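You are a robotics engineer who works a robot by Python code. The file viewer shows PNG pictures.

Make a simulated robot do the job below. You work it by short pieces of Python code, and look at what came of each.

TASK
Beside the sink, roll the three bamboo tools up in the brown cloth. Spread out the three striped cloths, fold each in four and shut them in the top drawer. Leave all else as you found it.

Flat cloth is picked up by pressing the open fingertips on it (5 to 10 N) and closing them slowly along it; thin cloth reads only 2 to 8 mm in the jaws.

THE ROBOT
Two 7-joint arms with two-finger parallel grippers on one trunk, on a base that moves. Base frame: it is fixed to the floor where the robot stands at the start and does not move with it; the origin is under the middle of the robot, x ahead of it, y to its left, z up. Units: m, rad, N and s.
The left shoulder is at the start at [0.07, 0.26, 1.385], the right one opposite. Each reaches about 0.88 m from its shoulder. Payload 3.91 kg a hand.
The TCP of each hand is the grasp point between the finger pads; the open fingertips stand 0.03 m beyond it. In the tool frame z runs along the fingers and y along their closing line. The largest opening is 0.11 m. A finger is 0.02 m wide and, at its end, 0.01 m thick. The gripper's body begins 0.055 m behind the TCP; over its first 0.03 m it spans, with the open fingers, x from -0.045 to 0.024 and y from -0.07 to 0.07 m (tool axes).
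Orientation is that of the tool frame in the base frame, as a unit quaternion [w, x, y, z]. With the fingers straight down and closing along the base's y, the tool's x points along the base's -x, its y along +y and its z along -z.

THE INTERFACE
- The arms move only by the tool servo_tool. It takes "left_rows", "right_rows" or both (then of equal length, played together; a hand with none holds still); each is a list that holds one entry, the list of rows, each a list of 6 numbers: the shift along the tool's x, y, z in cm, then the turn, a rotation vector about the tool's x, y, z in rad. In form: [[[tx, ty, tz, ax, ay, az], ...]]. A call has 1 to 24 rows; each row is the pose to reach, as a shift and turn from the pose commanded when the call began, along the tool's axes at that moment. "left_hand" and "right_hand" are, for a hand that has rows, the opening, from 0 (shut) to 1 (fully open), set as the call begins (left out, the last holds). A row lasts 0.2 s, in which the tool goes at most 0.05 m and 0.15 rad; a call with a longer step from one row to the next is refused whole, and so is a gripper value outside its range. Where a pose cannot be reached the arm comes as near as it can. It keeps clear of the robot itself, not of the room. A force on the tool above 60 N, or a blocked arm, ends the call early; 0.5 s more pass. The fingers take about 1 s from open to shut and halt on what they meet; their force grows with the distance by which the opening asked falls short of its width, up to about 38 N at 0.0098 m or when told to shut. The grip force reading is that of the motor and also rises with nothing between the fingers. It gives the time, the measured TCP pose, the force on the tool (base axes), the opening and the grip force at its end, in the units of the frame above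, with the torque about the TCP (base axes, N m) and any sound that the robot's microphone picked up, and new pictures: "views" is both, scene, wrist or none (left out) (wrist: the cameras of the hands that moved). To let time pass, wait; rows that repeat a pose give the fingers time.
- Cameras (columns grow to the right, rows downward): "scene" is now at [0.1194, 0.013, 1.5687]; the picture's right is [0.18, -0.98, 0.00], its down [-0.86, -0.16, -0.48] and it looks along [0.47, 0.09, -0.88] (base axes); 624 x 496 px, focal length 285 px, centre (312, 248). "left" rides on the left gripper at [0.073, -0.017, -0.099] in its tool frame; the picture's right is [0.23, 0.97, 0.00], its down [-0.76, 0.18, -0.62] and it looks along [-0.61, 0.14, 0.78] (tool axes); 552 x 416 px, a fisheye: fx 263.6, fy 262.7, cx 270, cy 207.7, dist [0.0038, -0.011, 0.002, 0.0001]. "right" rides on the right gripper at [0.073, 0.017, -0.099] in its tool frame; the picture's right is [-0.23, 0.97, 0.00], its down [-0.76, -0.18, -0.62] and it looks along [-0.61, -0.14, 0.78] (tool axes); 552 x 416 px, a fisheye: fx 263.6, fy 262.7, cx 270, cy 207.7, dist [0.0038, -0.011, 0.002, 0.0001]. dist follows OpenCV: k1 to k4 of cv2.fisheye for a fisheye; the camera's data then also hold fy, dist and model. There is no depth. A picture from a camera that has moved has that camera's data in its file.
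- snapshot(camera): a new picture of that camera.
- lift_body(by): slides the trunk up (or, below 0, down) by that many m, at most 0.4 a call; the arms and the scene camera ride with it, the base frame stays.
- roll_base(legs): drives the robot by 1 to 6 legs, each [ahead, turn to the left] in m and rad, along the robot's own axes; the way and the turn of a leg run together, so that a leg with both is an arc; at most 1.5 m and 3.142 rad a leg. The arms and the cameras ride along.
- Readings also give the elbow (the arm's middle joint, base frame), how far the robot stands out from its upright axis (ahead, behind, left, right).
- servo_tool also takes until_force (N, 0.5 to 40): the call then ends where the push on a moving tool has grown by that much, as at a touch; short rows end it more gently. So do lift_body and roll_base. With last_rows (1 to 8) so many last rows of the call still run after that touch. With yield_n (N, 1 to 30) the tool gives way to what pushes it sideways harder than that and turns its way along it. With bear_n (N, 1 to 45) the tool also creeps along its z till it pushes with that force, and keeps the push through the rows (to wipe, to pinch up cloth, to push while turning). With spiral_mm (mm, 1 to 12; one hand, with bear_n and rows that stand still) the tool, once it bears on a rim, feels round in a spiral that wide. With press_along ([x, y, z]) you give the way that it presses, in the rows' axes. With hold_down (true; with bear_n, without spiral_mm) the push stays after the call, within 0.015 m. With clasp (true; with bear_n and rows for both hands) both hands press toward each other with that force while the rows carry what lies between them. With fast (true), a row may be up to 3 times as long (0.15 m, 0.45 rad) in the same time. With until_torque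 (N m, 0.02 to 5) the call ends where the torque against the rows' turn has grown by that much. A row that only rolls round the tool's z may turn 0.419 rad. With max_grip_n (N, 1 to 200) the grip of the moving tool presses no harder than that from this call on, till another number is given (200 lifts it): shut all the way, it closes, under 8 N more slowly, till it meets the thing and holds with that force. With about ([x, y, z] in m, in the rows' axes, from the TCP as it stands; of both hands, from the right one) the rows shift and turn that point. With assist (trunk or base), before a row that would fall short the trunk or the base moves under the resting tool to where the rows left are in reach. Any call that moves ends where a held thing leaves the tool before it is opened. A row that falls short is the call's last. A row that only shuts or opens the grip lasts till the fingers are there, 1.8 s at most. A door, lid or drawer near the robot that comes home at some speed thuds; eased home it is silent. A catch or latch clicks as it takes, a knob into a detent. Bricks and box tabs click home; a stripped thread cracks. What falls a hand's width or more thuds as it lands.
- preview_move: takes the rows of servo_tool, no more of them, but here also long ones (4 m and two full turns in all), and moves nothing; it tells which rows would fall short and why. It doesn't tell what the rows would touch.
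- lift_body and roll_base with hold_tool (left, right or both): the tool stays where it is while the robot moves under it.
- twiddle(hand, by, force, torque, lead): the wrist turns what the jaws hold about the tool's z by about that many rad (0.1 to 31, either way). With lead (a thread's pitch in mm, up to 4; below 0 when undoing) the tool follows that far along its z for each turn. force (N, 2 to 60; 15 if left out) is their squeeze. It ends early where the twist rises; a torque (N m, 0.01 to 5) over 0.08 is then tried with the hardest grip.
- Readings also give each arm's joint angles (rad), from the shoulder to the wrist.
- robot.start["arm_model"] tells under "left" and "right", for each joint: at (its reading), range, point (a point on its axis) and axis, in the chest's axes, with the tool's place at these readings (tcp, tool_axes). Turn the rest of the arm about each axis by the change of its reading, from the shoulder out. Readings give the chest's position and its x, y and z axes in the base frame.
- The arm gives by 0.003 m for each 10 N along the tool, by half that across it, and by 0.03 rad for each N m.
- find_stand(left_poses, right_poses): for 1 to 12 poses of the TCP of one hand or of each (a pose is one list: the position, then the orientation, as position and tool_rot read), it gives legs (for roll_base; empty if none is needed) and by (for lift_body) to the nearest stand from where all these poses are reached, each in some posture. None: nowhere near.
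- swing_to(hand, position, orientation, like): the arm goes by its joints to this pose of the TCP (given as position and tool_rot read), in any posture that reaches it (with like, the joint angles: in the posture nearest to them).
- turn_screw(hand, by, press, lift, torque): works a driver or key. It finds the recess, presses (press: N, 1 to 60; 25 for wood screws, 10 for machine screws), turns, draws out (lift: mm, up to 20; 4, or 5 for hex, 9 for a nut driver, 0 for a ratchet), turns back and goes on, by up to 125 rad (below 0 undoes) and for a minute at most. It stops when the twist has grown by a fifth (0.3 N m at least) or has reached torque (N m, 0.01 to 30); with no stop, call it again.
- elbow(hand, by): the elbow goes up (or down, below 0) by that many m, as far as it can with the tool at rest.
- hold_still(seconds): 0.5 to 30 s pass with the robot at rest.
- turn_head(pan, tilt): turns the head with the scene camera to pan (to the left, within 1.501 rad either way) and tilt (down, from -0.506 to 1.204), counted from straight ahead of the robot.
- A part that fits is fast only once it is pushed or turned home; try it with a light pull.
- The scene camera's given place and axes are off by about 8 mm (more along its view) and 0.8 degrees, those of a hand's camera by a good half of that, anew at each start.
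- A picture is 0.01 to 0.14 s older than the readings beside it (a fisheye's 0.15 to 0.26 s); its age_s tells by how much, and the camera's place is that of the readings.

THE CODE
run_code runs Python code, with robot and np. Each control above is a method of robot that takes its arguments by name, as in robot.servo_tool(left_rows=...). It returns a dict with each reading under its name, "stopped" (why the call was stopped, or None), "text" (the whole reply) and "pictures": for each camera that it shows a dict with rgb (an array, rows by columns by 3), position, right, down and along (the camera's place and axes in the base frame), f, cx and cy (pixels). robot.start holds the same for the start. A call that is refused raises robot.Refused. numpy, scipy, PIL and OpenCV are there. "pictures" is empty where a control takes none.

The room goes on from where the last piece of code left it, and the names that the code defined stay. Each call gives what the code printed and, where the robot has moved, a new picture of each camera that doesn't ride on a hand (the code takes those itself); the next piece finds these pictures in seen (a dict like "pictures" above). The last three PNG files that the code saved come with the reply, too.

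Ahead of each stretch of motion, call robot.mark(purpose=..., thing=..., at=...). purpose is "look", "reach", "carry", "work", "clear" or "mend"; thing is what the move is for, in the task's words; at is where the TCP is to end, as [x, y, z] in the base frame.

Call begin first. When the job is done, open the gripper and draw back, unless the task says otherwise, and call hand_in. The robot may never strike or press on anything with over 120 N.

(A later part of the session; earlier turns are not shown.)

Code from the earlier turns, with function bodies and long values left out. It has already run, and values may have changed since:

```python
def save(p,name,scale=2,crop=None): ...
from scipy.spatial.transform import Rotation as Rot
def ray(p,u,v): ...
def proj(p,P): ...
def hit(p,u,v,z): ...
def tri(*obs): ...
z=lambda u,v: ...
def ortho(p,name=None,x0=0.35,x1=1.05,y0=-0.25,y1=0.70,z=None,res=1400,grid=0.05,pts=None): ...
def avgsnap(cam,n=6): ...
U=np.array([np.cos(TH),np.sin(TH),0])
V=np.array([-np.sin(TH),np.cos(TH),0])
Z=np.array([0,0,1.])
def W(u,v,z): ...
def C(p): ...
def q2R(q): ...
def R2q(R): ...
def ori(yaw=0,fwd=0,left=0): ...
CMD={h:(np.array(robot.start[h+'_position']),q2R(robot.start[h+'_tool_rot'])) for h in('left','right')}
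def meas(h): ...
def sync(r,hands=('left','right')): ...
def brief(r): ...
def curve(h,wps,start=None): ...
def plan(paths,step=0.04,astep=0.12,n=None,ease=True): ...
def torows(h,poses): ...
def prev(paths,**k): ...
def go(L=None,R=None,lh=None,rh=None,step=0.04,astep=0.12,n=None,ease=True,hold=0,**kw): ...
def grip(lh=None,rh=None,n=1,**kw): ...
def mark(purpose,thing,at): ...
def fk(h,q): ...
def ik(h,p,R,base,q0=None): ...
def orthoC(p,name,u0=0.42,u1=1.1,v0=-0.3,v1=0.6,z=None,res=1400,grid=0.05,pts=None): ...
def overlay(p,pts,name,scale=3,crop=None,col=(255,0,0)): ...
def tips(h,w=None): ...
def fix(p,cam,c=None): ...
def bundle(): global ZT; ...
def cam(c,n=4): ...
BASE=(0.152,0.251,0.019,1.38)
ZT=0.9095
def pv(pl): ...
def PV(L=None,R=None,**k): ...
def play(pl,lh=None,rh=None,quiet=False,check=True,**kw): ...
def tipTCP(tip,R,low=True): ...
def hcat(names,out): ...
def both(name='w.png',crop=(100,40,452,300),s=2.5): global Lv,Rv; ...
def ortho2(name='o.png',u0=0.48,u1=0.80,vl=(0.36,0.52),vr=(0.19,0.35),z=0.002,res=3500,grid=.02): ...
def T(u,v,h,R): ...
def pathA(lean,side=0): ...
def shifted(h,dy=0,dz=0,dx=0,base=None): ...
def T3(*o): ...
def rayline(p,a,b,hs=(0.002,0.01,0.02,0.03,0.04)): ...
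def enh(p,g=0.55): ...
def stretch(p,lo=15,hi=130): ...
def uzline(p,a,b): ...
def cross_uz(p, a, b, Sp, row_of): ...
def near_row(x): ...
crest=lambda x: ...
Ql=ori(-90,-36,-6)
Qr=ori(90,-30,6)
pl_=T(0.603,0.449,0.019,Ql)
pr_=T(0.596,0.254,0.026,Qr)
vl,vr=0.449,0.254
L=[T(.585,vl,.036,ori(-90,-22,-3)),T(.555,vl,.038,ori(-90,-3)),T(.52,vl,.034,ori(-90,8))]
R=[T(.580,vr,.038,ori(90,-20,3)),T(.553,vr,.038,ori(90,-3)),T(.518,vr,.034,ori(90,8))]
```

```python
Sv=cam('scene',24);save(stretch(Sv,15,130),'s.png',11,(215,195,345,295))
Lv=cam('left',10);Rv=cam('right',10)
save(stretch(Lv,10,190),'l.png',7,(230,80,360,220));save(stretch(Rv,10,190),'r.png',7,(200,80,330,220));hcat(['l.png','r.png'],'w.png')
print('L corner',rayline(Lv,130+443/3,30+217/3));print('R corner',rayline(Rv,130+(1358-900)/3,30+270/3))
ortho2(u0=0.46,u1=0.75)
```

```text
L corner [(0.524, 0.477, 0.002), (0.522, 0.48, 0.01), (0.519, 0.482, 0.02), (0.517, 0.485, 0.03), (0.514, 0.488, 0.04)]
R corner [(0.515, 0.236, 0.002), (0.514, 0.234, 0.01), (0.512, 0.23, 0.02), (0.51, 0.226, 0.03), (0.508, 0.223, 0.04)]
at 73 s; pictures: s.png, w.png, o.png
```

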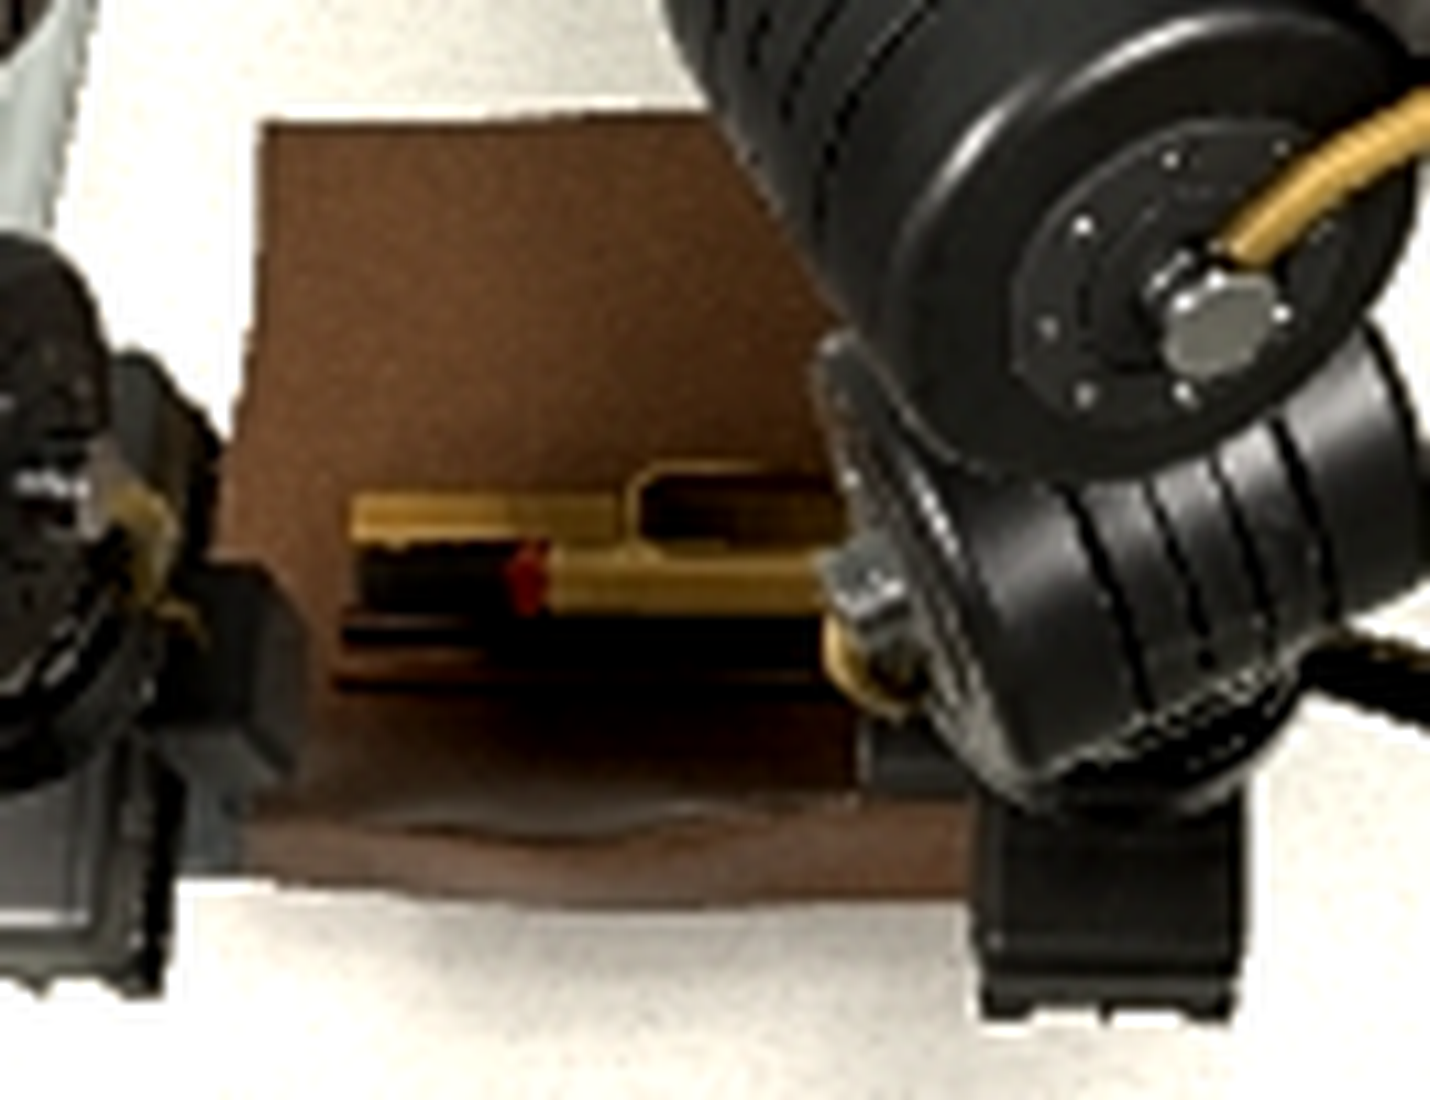

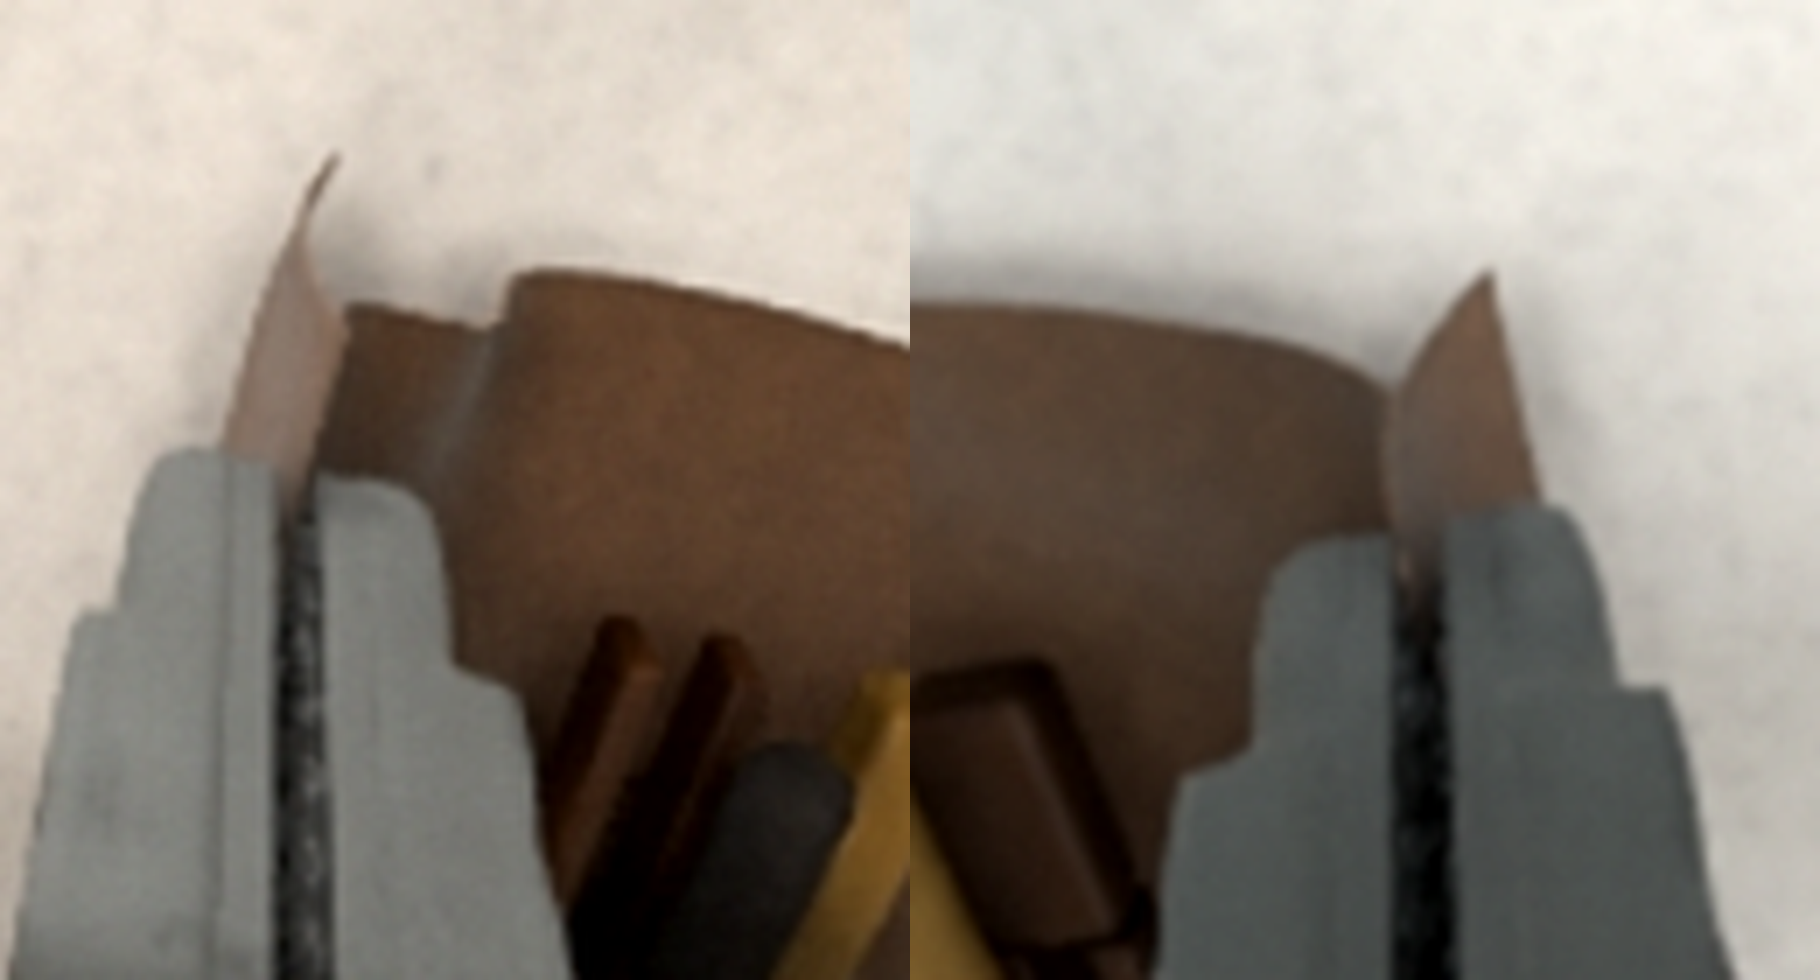

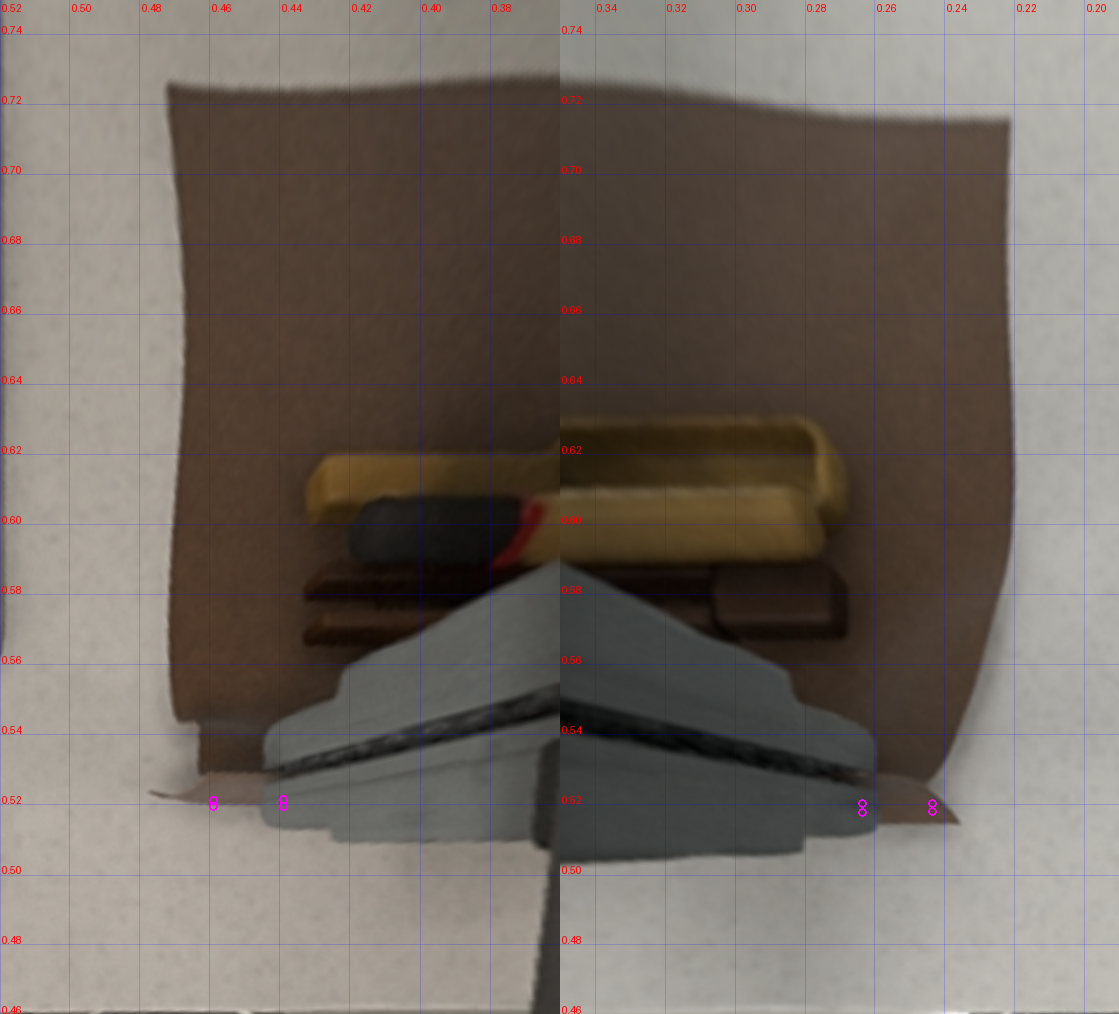

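```python
L=[T(.485,vl,.033,ori(-90,0)),T(.463,vl,.030,ori(-90,-14)),T(.466,vl,.018,ori(-90,-25)),T(.473,vl,.012,ori(-90,-30))]
R=[T(.484,vr,.033,ori(90,0)),T(.463,vr,.030,ori(90,-14)),T(.466,vr,.018,ori(90,-25)),T(.473,vr,.012,ori(90,-30))]
mark('mend','hem of the brown cloth',R[-1][0])
r=go(L,R,step=.014,astep=.09)
both(crop=(130,30,430,270),s=3)
Sv=cam('scene',12);save(stretch(Sv,15,150),'s.png',9,(205,205,345,325))
```

```text
t=75.8 stop=None
  l uvz=[0.4878 0.4491 0.9457] F=[ 0.1 -0.   0.8] w=0.0019 g=23.1 q=[ 1.4   0.39 -2.09  1.81 -1.14  0.23  1.36]
  r uvz=[0.4891 0.2538 0.9451] F=[0.4 0.6 2.1] w=0.0023 g=23.1 q=[ 1.35 -0.03 -2.    1.52 -1.14  0.32  1.58]
  left joints allow a turn about the tool's z of: [4.363, -1.571]
  right joints allow a turn about the tool's z of: [1.396, -4.887]
at 76 s; pictures: scene, w.png, s.png
```

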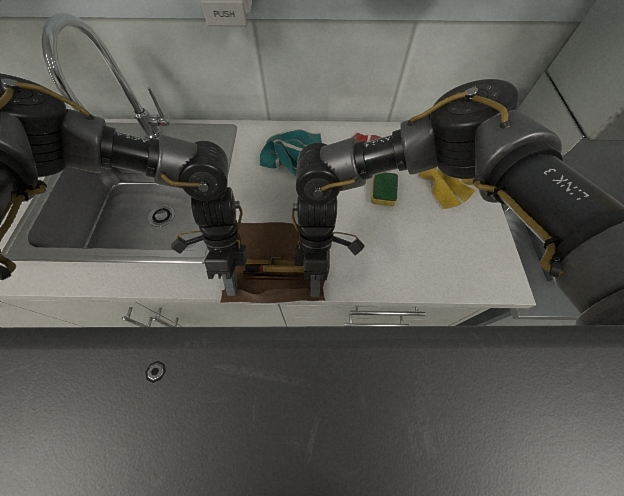

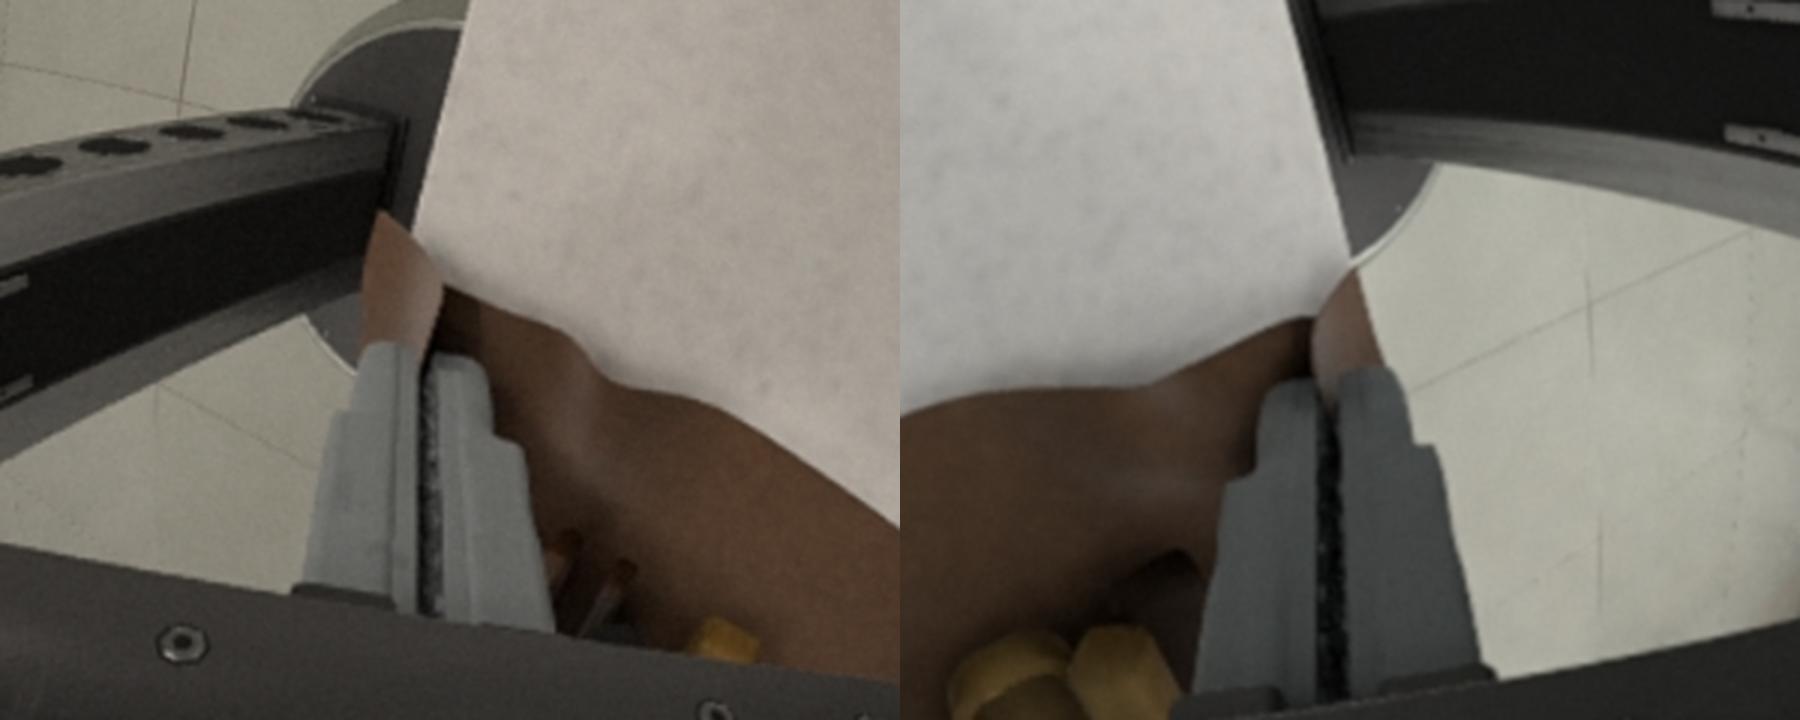

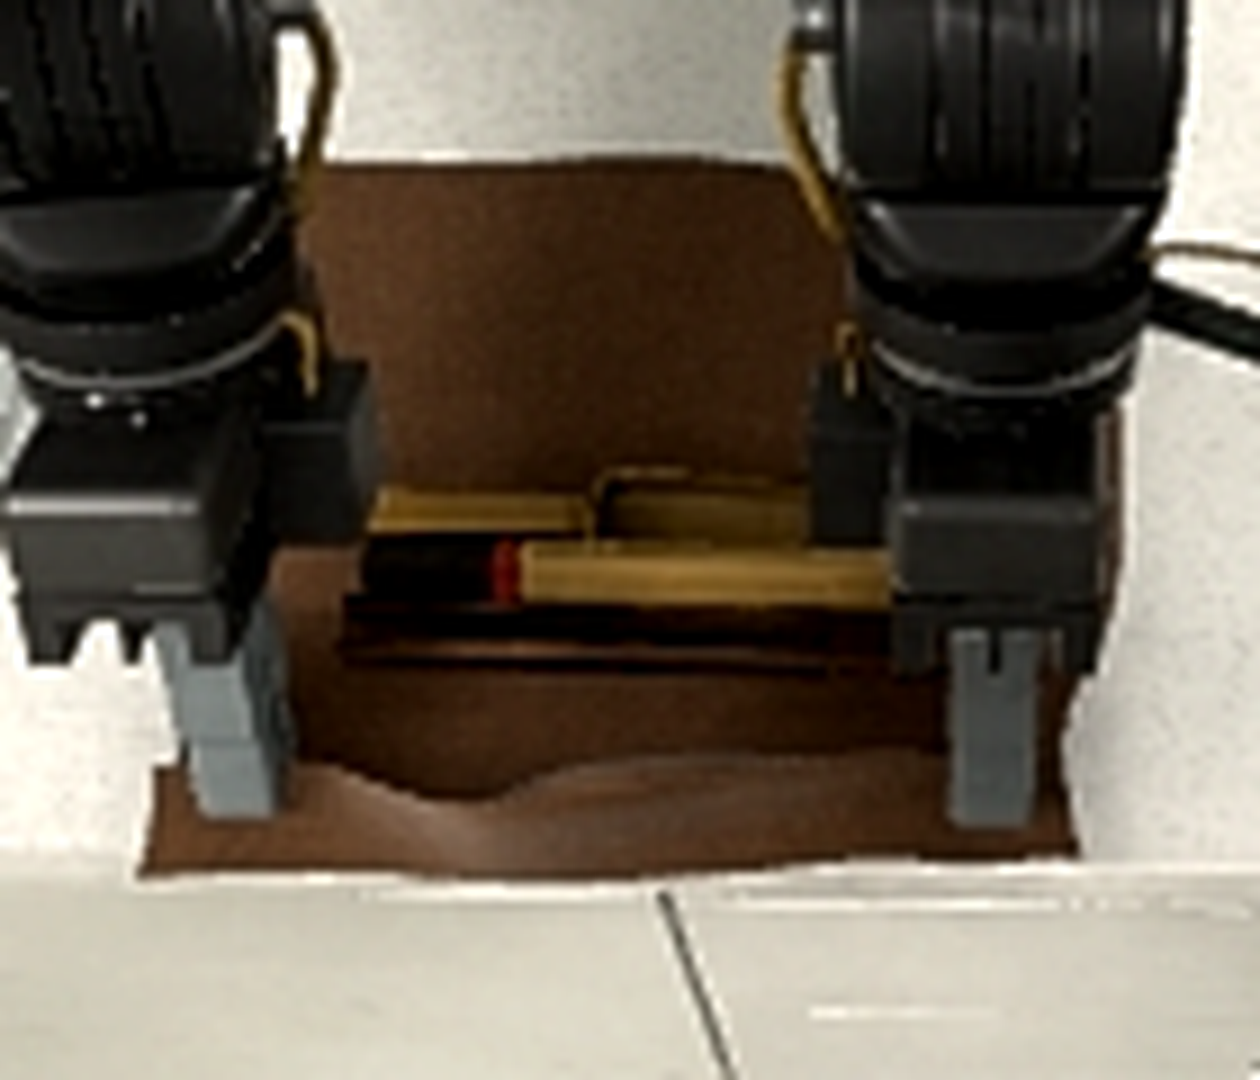

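```python
L=[T(.470,vl,.020,ori(-90,-28)),T(.468,vl,.05,ori(-90,-12)),T(.43,vl,.055,ori(-90,15))]
R=[T(.470,vr,.020,ori(90,-28)),T(.468,vr,.05,ori(90,-12)),T(.43,vr,.055,ori(90,15))]
mark('mend','hem of the brown cloth',R[-1][0])
pl=plan({'left':L,'right':R},.02,.11)
for h in pl: pl[h]=[pl[h][0]]+pl[h]
r=play(pl,lh=0.03,rh=0.03)
both(crop=(100,10,460,300),s=2.5)
Sv=cam('scene',12);save(stretch(Sv,15,150),'s.png',9,(205,205,345,325))
```

```text
Traceback (most recent call last):
  File "code42", line 7, in <module>
    r=play(pl,lh=0.03,rh=0.03)
  File "code19", line 6, in play
    if 'every row is in reach' not in t: raise RuntimeError(t)
                                         ^^^^^^^^^^^^^^^^^^^^^
RuntimeError: left hand would fall short: row 9, 10 (row 9: joint 3, 4 at its end (1 is at the shoulder); short by 0.006 m and 0.052 rad; the last pose is in reach with the trunk moved by -0.45 m; with assist the robot looks for a place from which the rows are in reach)
at 76 s; pictures: scene
```

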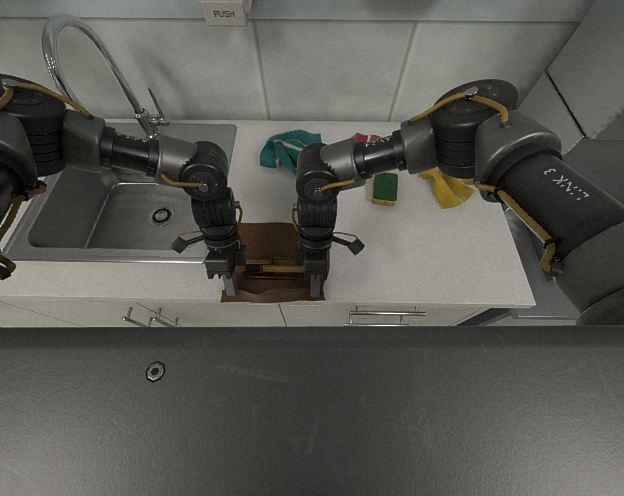

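```python
for b in (BASE,(0.05,0.251,0.019,1.38),(0.05,0.251,0.019,1.425),(0.0,0.251,0.019,1.38)):
    print(b)
    for lean in (30,45):
        print('  ',lean,ik('left',*T(.445,.44,-0.005,ori(-90,lean)),b),ik('right',*T(.445,.27,-0.005,ori(90,lean)),b))
for lean in(30,45):
    L=[T(.468,vl,.045,ori(-90,-15)),T(.435,vl,.035,ori(-90,5)),T(.42,vl,0,ori(-90,lean*.7)),T(.445,vl,-0.005,ori(-90,lean))]
    R=[T(.468,vr,.045,ori(90,-15)),T(.435,vr,.035,ori(90,5)),T(.42,vr,0,ori(90,lean*.7)),T(.445,vr,-0.005,ori(90,lean))]
    PV(L,R)
```

```text
(0.152, 0.251, 0.019, 1.38)
   30 (array([ 0.82,  0.67, -2.04,  2.39, -0.12, -1.66,  0.47]), 0.0, 0.0) (array([ 1.29, -0.38, -2.26,  2.01, -1.45, -0.78,  2.56]), 0.018, 0.162)
   45 (array([ 0.8 ,  0.51, -2.12,  2.33, -0.73, -1.95,  1.16]), 0.0, 0.0) (array([ 1.24, -0.38, -2.36,  1.97, -1.45, -0.97,  2.56]), 0.039, 0.339)
(0.05, 0.251, 0.019, 1.38)
   30 (array([ 1.31,  0.23, -2.28,  2.2 , -1.39, -1.12,  2.14]), 0.0, 0.0) (array([ 1.37, -0.36, -2.27,  1.82, -1.38, -0.73,  2.38]), 0.0, 0.0)
   45 (array([ 0.99,  0.54, -2.01,  2.19, -0.81, -1.63,  1.17]), 0.0, 0.0) (array([ 1.31, -0.38, -2.37,  1.81, -1.45, -0.94,  2.48]), 0.017, 0.141)
(0.05, 0.251, 0.019, 1.425)
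   30 (array([ 1.19,  0.36, -2.22,  2.06, -1.05, -1.19,  1.64]), 0.0, 0.0) (array([ 1.26, -0.33, -2.31,  1.69, -1.3 , -0.81,  2.23]), 0.0, 0.0)
   45 (array([ 1.07,  0.35, -2.27,  2.04, -0.93, -1.58,  1.57]), 0.0, 0.0) (array([ 1.15, -0.38, -2.41,  1.63, -1.45, -1.04,  2.41]), 0.012, 0.087)
(0.0, 0.251, 0.019, 1.38)
   30 (array([ 1.34,  0.38, -2.17,  2.08, -1.08, -1.03,  1.63]), 0.0, 0.0) (array([ 1.4 , -0.26, -2.23,  1.72, -1.25, -0.72,  2.11]), 0.0, 0.0)
   45 (array([ 1.12,  0.47, -2.05,  2.09, -1.  , -1.47,  1.41]), 0.0, 0.0) (array([ 1.32, -0.38, -2.37,  1.69, -1.45, -0.93,  2.41]), 0.005, 0.042)
left hand would fall short: row 8, 9, 10 (row 8: joint 3, 4, 5 at its end (1 is at the shoulder); short by 0.012 m and 0.07 rad; another posture of the arm reaches the last pose; with assist the robot looks for a place from which the rows are in reach)
right hand would fall short: row 8, 9, 10 (row 8: joint 2, 5 at its end (1 is at the shoulder); short by 0.012 m and 0.07 rad; no clear posture reaches the last pose from here; it does with the base -0.1 m ahead and 0.0 to the left; it does with the tool turned by [-0.035, 0.262, 0.0] rad about the base axes; with assist the robot looks for a place from which the rows are in reach)
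left hand would fall short: row 8, 9, 10, 11, 12 (row 8: joint 3, 4, 5 at its end (1 is at the shoulder); short by 0.012 m and 0.105 rad; another posture of the arm reaches the last pose; with assist the robot looks for a place from which the rows are in reach)
right hand would fall short: row 8, 9, 10, 11, 12 (row 8: joint 2, 5 at its end (1 is at the shoulder); short by 0.012 m and 0.087 rad; no clear posture reaches the last pose from here; it does with the base -0.2 m ahead and 0.0 to the left; it does with the tool turned by [0.035, -0.262, 0.0] rad about the base axes; with assist the robot looks for a place from which the rows are in reach)
at 76 s; pictures: scene
```

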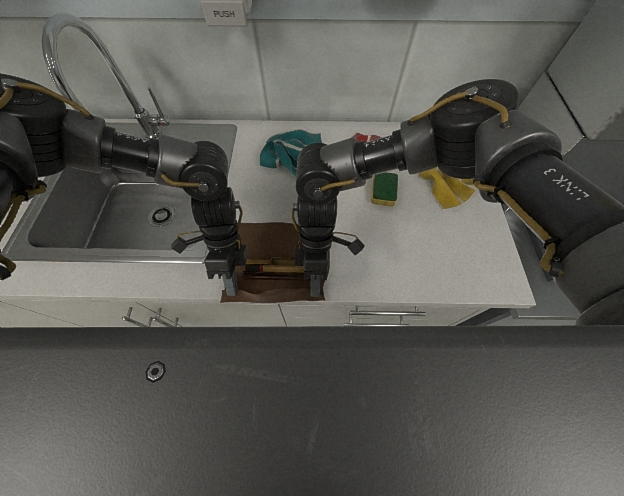

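```python
def o2(h,fwd=0,side=0,yaw=0):
    """closing line along u; side>0 points the fingers inward; then lean about v"""
    s=1 if h=='right' else -1
    return Rot.from_rotvec(Z*np.radians(yaw))*Rot.from_rotvec(-np.radians(fwd)*V)*Rot.from_rotvec(np.radians(side*s)*U)*ori(90*s)
for lean,side in [(15,0),(15,20),(25,20),(25,30),(35,30),(35,40),(45,40),(45,50)]:
    L=[T(.468,vl,.045,o2('left',-15,side*.4)),T(.43,vl,.03,o2('left',lean*.3,side*.8)),T(.425,vl,-.02,o2('left',lean,side)),T(.452,vl,-0.03,o2('left',lean,side)),T(.455,vl,0.004,o2('left',lean,side))]
    R=[T(.468,vr,.045,o2('right',-15,side*.4)),T(.43,vr,.03,o2('right',lean*.3,side*.8)),T(.425,vr,-.02,o2('right',lean,side)),T(.452,vr,-0.03,o2('right',lean,side)),T(.455,vr,0.004,o2('right',lean,side))]
    print(lean,side,ik('left',*L[-1],BASE)[0],ik('right',*R[-1],BASE)[0]);t=pv(plan({'left':L,'right':R},.03))['text'];print('   ',[x[:130] for x in t.split('\n')])
```

```text
15 0 [ 1.35  0.18 -2.34  2.4  -1.37 -0.94  2.3 ] [ 1.38 -0.33 -2.18  2.04 -1.37 -0.58  2.47]
    ['every row is in reach']
15 20 [ 1.03  0.91 -1.95  2.36 -0.54 -0.86  0.81] [ 1.23  0.06 -2.09  2.2  -1.07 -0.98  1.94]
    ['every row is in reach']
25 20 [ 0.67  1.01 -1.76  2.39 -0.07 -1.    0.17] [ 1.24 -0.2  -2.28  2.21 -1.45 -1.17  2.53]
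    ['every row is in reach']
25 30 [ 0.78  1.08 -1.95  2.32  0.09 -0.68  0.09] [ 0.93  0.41 -2.13  2.23  0.17 -1.2   0.41]
    ["right hand would fall short: row 10 (row 10: the arm can't take that pose from this posture; short by 0.016 m and 0.087 rad; anoth"]
35 30 [ 0.57  1.07 -1.91  2.31  0.46 -0.65 -0.34] [ 1.21 -0.17 -2.46  2.21 -1.13 -1.54  2.26]
    ["right hand would fall short: row 10, 11, 12, 13, 14 (row 10: the arm can't take that pose from this posture; short by 0.014 m and "]
35 40 [ 0.69  1.12 -2.01  2.22  0.38 -0.35 -0.21] [ 0.45  0.59 -1.78  2.19  0.52 -0.86 -0.44]
    ['every row is in reach']
45 40 [ 0.55  1.09 -1.99  2.18  0.6  -0.27 -0.47] [ 1.08 -0.15 -2.55  2.12 -1.44 -1.88  2.46]
    ['every row is in reach']
45 50 [ 0.64  1.11 -2.04  2.07  0.5  -0.01 -0.34] [ 0.42  0.64 -1.8   2.1   0.55 -0.49 -0.55]
    ['every row is in reach']
at 76 s; pictures: scene
```

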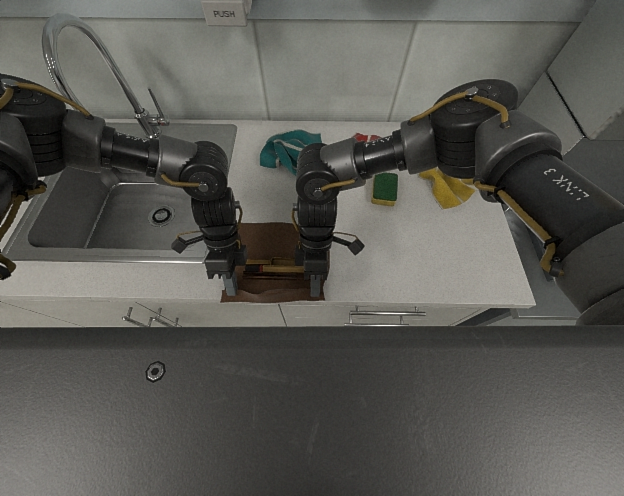

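```python
L=[T(.470,vl,.020,ori(-90,-28)),T(.468,vl,.05,o2('left',-14,5)),T(.46,vl,.06,o2('left',5,15))]
R=[T(.470,vr,.020,ori(90,-28)),T(.468,vr,.05,o2('right',-14,5)),T(.46,vr,.06,o2('right',5,15))]
mark('mend','hem of the brown cloth',R[-1][0])
pl=plan({'left':L,'right':R},.02,.11)
for h in pl: pl[h]=[pl[h][0]]+pl[h]
r=play(pl,lh=0.03,rh=0.03)
both(crop=(100,10,460,300),s=2.5)
Sv=cam('scene',12);save(stretch(Sv,15,150),'s.png',9,(205,205,345,325))
```

```text
t=78.2 stop=None
  l uvz=[0.4582 0.4567 0.9958] F=[0.  0.  0.6] w=0.0300 g=0.0 q=[ 1.4   0.71 -2.03  2.45 -0.97 -0.61  1.49]
  r uvz=[0.4584 0.2457 0.9956] F=[0.3 0.2 0. ] w=0.0300 g=0.0 q=[ 1.43  0.04 -1.99  2.24 -1.13 -0.6   2.11]
  left joints allow a turn about the tool's z of: [4.538, -1.571]
  right joints allow a turn about the tool's z of: [0.873, -5.061]
at 78 s; pictures: scene, w.png, s.png
```

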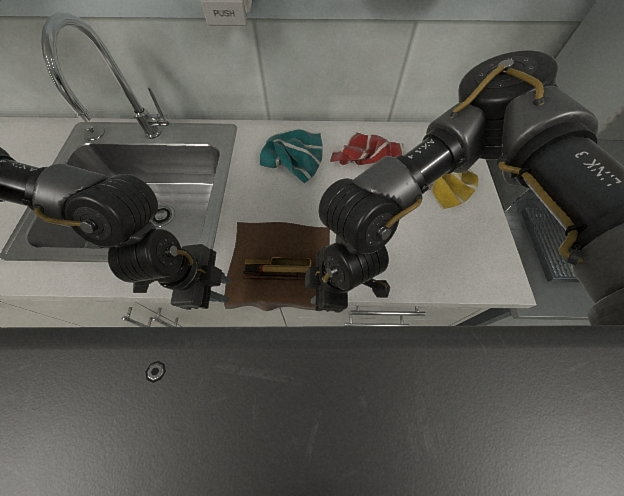

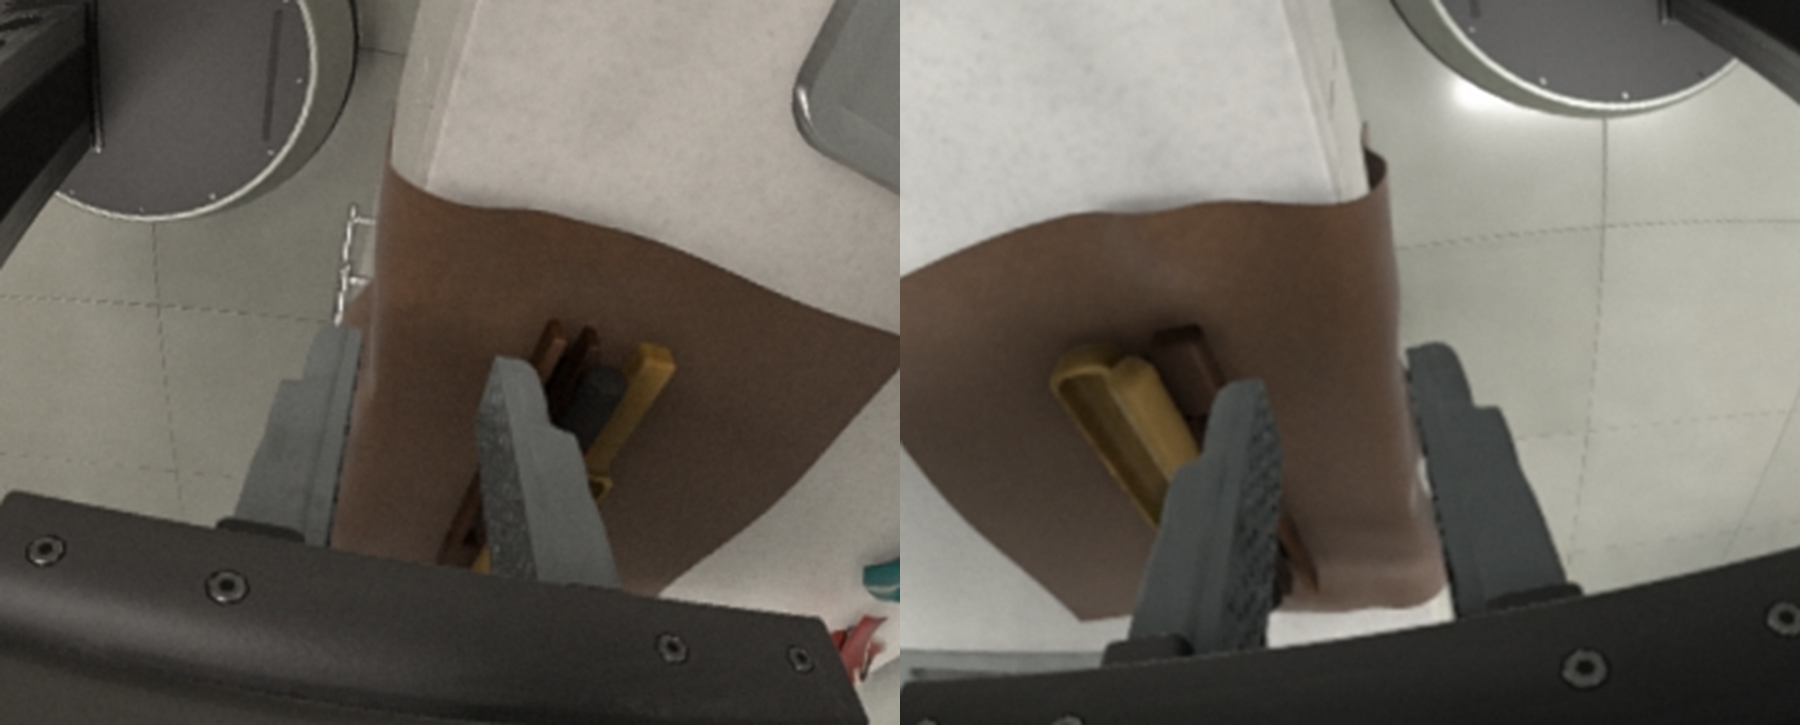

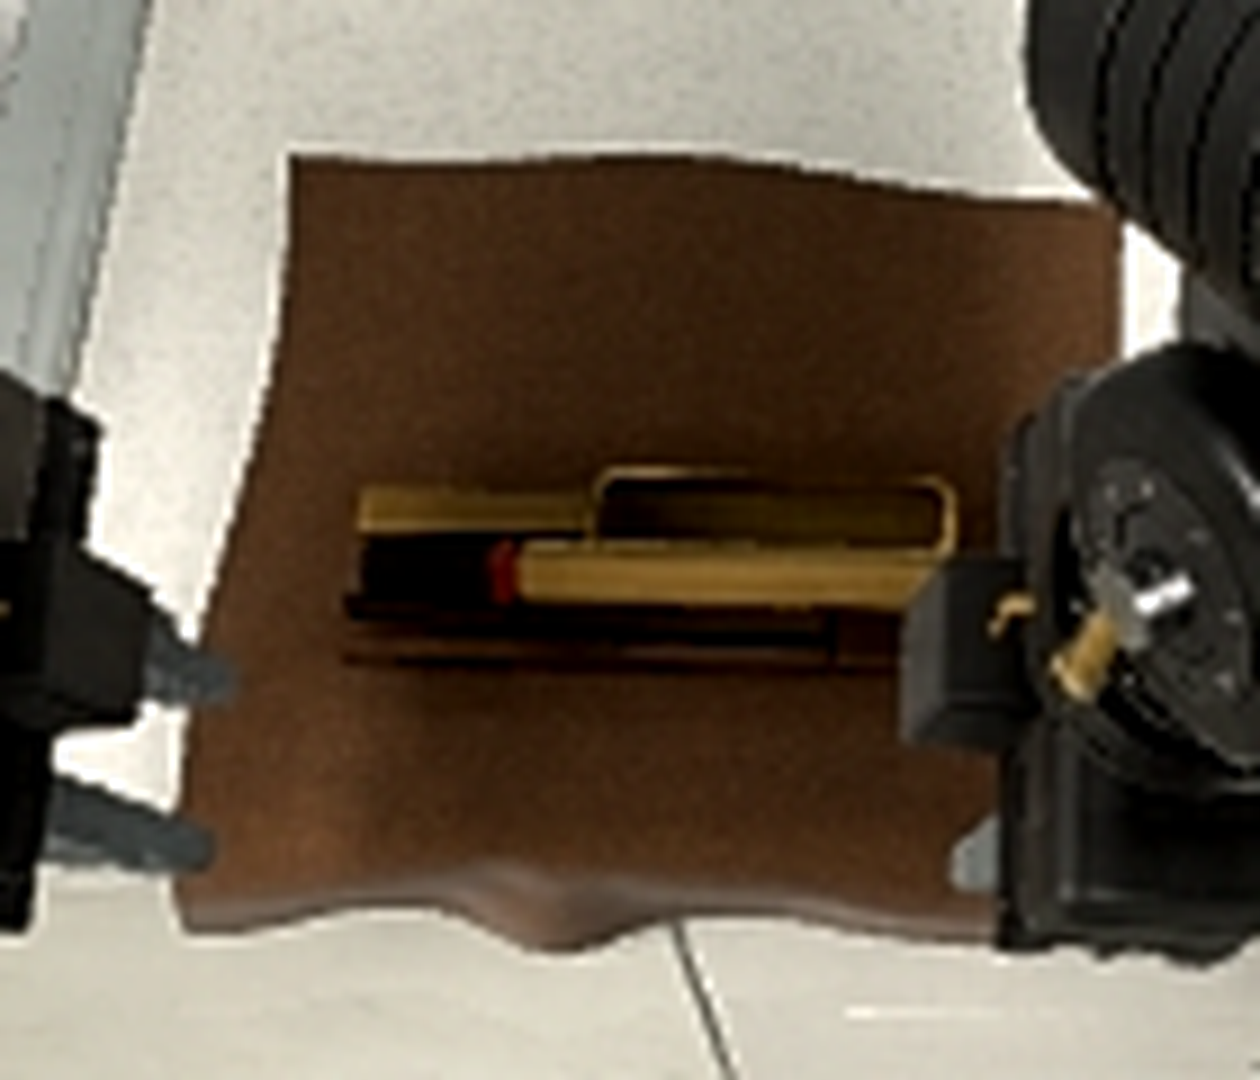

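```python
def NP(h,u,v,zz,R,w):
    """pose with the near finger's inner tip at (u,v,zz) for opening w"""
    y=R.apply([0,1,0]); y=y*np.sign(y@U)
    return (W(u,v,ZT+zz)+y*w/2-R.apply([0,0,0.03]),R)
def lowF(h,pose,w):
    p,R=pose;y=np.sign(R.apply([0,1,0])@U)
    return min((C(p+R.apply([x,y*w/2,.03])) for x in(.01,-.01)),key=lambda c:c[2])-[0,0,ZT]
print('crest L',rayline(Lv,100+390/2.5,10+170/2.5,(0,-0.005)),'R',rayline(Rv,100+(1387-900)/2.5,10+170/2.5,(0,-0.005)))
print('edge',C(hit(Lv,100+440/2.5,10+130/2.5,ZT)),C(hit(Rv,100+(1330-900)/2.5,10+130/2.5,ZT)))
def scoop(lean,side,D=0.034):
    w=(D+0.002+0.01*np.sin(np.radians(side))*np.cos(np.radians(lean)))/np.sin(np.radians(lean));out={}
    for h,v in(('left',0.447),('right',0.253)):
        Q=o2(h,lean,side)
        out[h]=[NP(h,.418,v,0.0,Q,w),NP(h,.424,v,-D,Q,w),NP(h,.455,v,-D,Q,w),NP(h,.456,v,0.004,Q,w),NP(h,.468,v,0.010,Q,w),NP(h,.468,v,0.010,Q,0)]
    return out,w
for lean,side in[(25,20),(30,20),(30,25),(30,35),(35,40)]:
    P,w=scoop(lean,side);t=pv(plan(P,.03))['text']
    print(lean,side,round(w,3),lowF('left',P['left'][1],w),ik('right',*P['right'][1],BASE)[0],ik('right',*P['right'][-1],BASE)[0],[x[:130] for x in t.split('\n')])
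```

```text
crest L [(0.449, 0.473, 0), (0.449, 0.47, -0.005)] R [(0.445, 0.228, 0), (0.445, 0.231, -0.005)]
edge [0.4591 0.4875 0.9095] [0.4565 0.2145 0.9095]
25 20 0.093 [0.5093 0.4564 0.002 ] [ 1.2  -0.04 -2.23  2.14 -1.13 -1.2   2.06] [ 1.27 -0.13 -2.24  2.21 -1.34 -1.15  2.36] ['every row is in reach']
30 20 0.078 [0.4932 0.4564 0.002 ] [ 1.25 -0.38 -2.51  2.14 -1.45 -1.23  2.77] [ 1.33 -0.38 -2.47  2.2  -1.45 -1.19  2.79] ['right hand would fall short: row 4, 5 (row 4: joint 2, 5 at its end (1 is at the shoulder); short by 0.007 m and 0.052 rad; anothe']
30 25 0.079 [0.4948 0.4561 0.002 ] [ 1.31 -0.22 -2.55  2.17 -0.76 -1.36  2.06] [ 1.18 -0.   -2.2   2.22 -1.19 -1.36  2.06] ['right hand would fall short: row 5, 7 (row 5: joint 2, 5 at its end (1 is at the shoulder); short by 0.012 m and 0.07 rad; another']
30 35 0.082 [0.4978 0.4552 0.002 ] [ 0.72  0.49 -2.08  2.16  0.58 -1.   -0.15] [ 0.7   0.53 -1.95  2.22  0.44 -1.05 -0.11] ["right hand would fall short: row 4, 5, 6 (row 4: the arm can't take that pose from this posture; short by 0.003 m and 0.035 rad; a"]
35 40 0.072 [0.4866 0.4547 0.002 ] [ 1.1  -0.19 -2.55  2.14 -1.45 -1.74  2.6 ] [ 1.19 -0.21 -2.55  2.2  -1.45 -1.72  2.65] ["right hand would fall short: row 5, 6, 7, 8 (row 5: the arm can't take that pose from this posture; short by 0.01 m and 0.105 rad;"]
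at 78 s; pictures: scene
```

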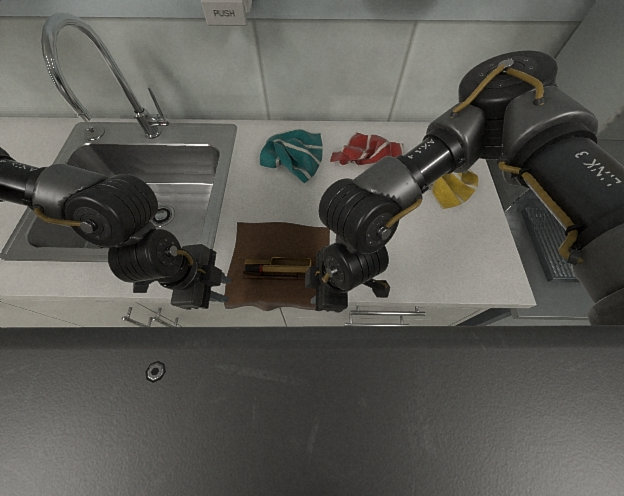

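```python
lean,side,D=25,20,0.031
w=(D+0.0003+0.01*np.sin(np.radians(side))*np.cos(np.radians(lean)))/np.sin(np.radians(lean));print(w)
QL,QR=o2('left',lean,side),o2('right',lean,side);vl,vr=0.449,0.251
L=[NP('left',.420,vl,0.0,QL,w),NP('left',.424,vl,-D+.006,QL,w)];R=[NP('right',.420,vr,0.0,QR,w),NP('right',.424,vr,-D+.006,QR,w)]
mark('reach','hem of the brown cloth',R[-1][0])
r=go(L,R,lh=w,rh=w,step=.02,astep=.09,quiet=True)
L=[NP('left',.424,vl,-D,QL,w)];R=[NP('right',.424,vr,-D,QR,w)]
r=go(L,R,step=.003,ease=False,hold=1)
both(crop=(100,10,460,300),s=2.5)
```

```text
0.08139675519582888
t=81.5 stop=None
  l uvz=[0.4491 0.458  0.9213] F=[-1.1  0.9  4.9] w=0.0817 g=0.6 q=[ 0.59  0.98 -1.67  2.32 -0.1  -0.97  0.14]
  r uvz=[0.4503 0.2405 0.9214] F=[-0.3  1.3 11.1] w=0.0821 g=2.3 q=[ 1.19 -0.05 -2.24  2.15 -1.18 -1.23  2.11]
  left joints allow a turn about the tool's z of: [3.142, -2.793]
  right joints allow a turn about the tool's z of: [4.363, -5.236]
at 82 s; pictures: scene, w.png
```

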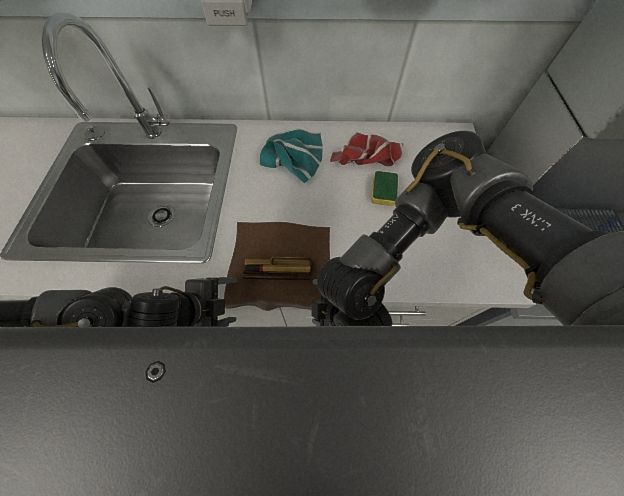

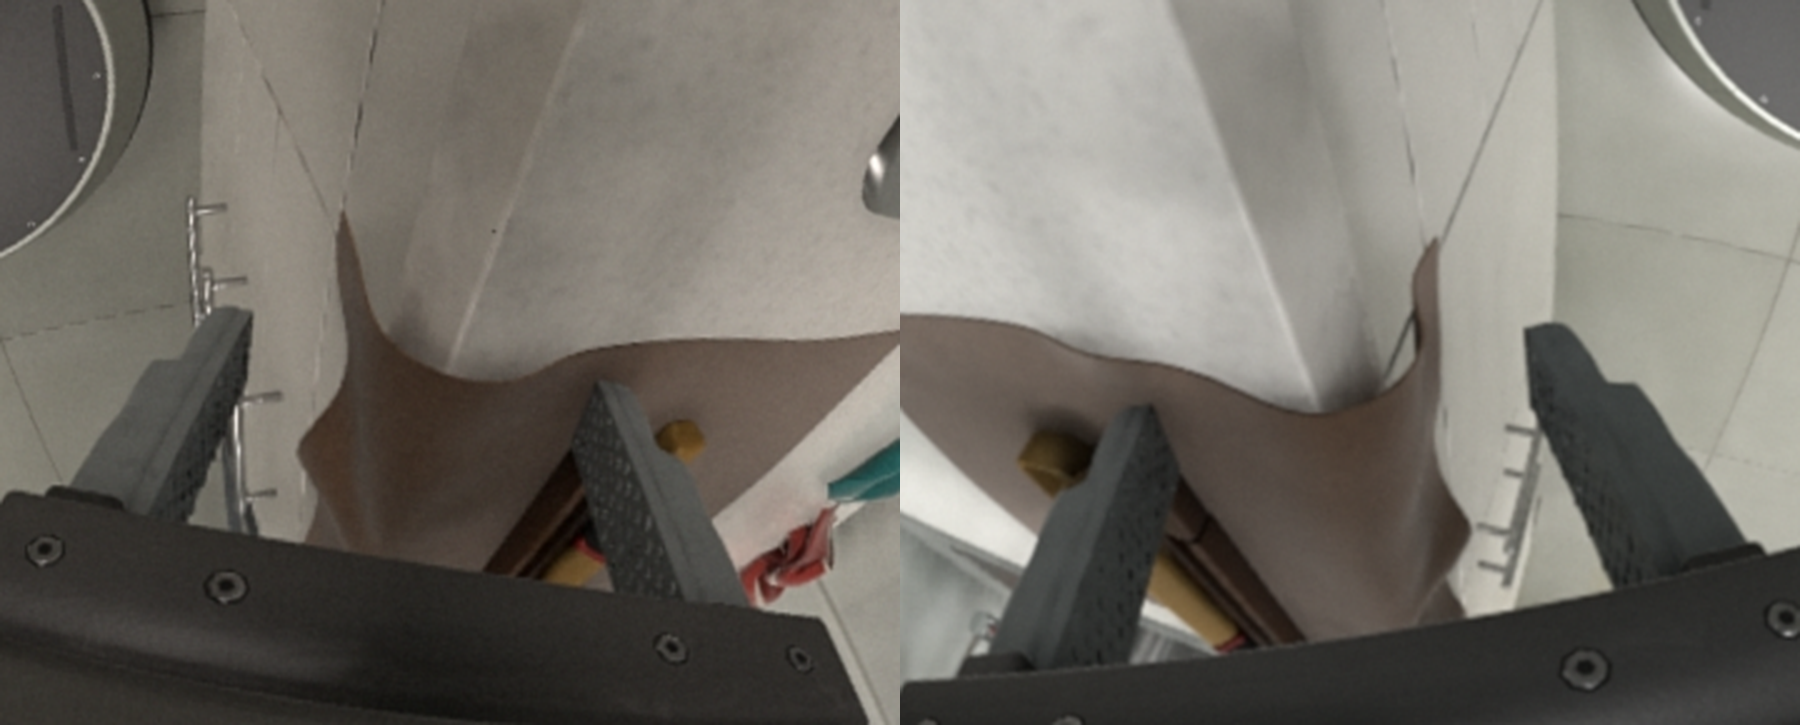

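```python
def hitu(p,a,b,u):
    o,d=ray(p,a,b);return C(o+d*(u-o@U)/(d@U))-[0,0,ZT]
def hitv(p,a,b,v):
    o,d=ray(p,a,b);return (C(o+d*(v-o@V)/(d@V))-[0,0,ZT]).round(4)
Lp=lambda a,b,s=2.5,c=(100,10):(Lv,c[0]+a/s,c[1]+b/s)
Rp=lambda a,b,s=2.5,c=(100,10),off=900:(Rv,c[0]+(a-off)/s,c[1]+b/s)
for v in(.46,.47,.48): print('L',hitv(*Lp(342,212),v),hitv(*Lp(385,335),v),hitv(*Lp(447,372),v),hitv(*Lp(397,340),v))
for v in(.225,.235,.245): print('R',hitv(*Rp(1436,238),v),hitv(*Rp(1415,370),v),hitv(*Rp(1315,412),v),hitv(*Rp(1383,392),v))
print(T3(Lp(298,452),Rp(1470,530)))
```

```text
L [ 0.4545  0.46   -0.0643] [ 0.451   0.46   -0.0185] [ 0.4608  0.46   -0.0058] [ 0.4531  0.46   -0.0166]
L [ 0.4493  0.47   -0.0511] [ 0.4461  0.47   -0.0098] [0.455  0.47   0.0017] [ 0.4481  0.47   -0.008 ]
L [ 0.4441  0.48   -0.0379] [ 0.4413  0.48   -0.001 ] [0.4492 0.48   0.0092] [0.443  0.48   0.0005]
R [ 0.4462  0.225  -0.0404] [ 0.4402  0.225  -0.0046] [0.4538 0.225  0.0076] [0.444  0.225  0.0012]
R [ 0.4505  0.235  -0.0528] [ 0.4437  0.235  -0.0127] [0.459  0.235  0.0009] [ 0.448   0.235  -0.0063]
R [ 0.4548  0.245  -0.0651] [ 0.4473  0.245  -0.0208] [ 0.4642  0.245  -0.0057] [ 0.452   0.245  -0.0137]
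(array([ 0.4458,  0.3703, -0.049 ]), [0.0007, 0.0007])
at 82 s; pictures: none, as the robot has not moved
```

```python
w2=w+0.02
def widen(h,pose,dw):
    p,R=pose;y=R.apply([0,1,0]);y=y*np.sign(y@U);return (p-y*dw/2,R)
a=widen('left',CMD['left'],0.02);b=widen('right',CMD['right'],0.02);b=(b[0]+Z*0.0015,b[1])
mark('work','hem of the brown cloth',b[0]+U*.038)
pl={'left':[a]+[(a[0]+U*s,a[1]) for s in(0,.006,.015,.024,.032,.038)],'right':[b]+[(b[0]+U*s,b[1]) for s in(0,.006,.015,.024,.032,.038)]}
r=play(pl,lh=w2,rh=w2)
both(crop=(100,10,460,300),s=2.5)
Sv=cam('scene',12);save(stretch(Sv,15,150),'s.png',9,(205,205,345,325))
```

```text
t=83.5 stop=None
  l uvz=[0.4782 0.458  0.9168] F=[-1.2 -0.6  3.6] w=0.1018 g=0.3 q=[ 0.67  0.96 -1.66  2.26 -0.22 -0.92  0.26]
  r uvz=[0.4783 0.2403 0.9173] F=[-0.7 -0.3  4.4] w=0.1022 g=0.8 q=[ 1.21  0.08 -2.21  2.11 -0.86 -1.17  1.71]
  left joints allow a turn about the tool's z of: [3.316, -2.618]
  right joints allow a turn about the tool's z of: [5.061, -4.887]
at 84 s; pictures: scene, w.png, s.png
```

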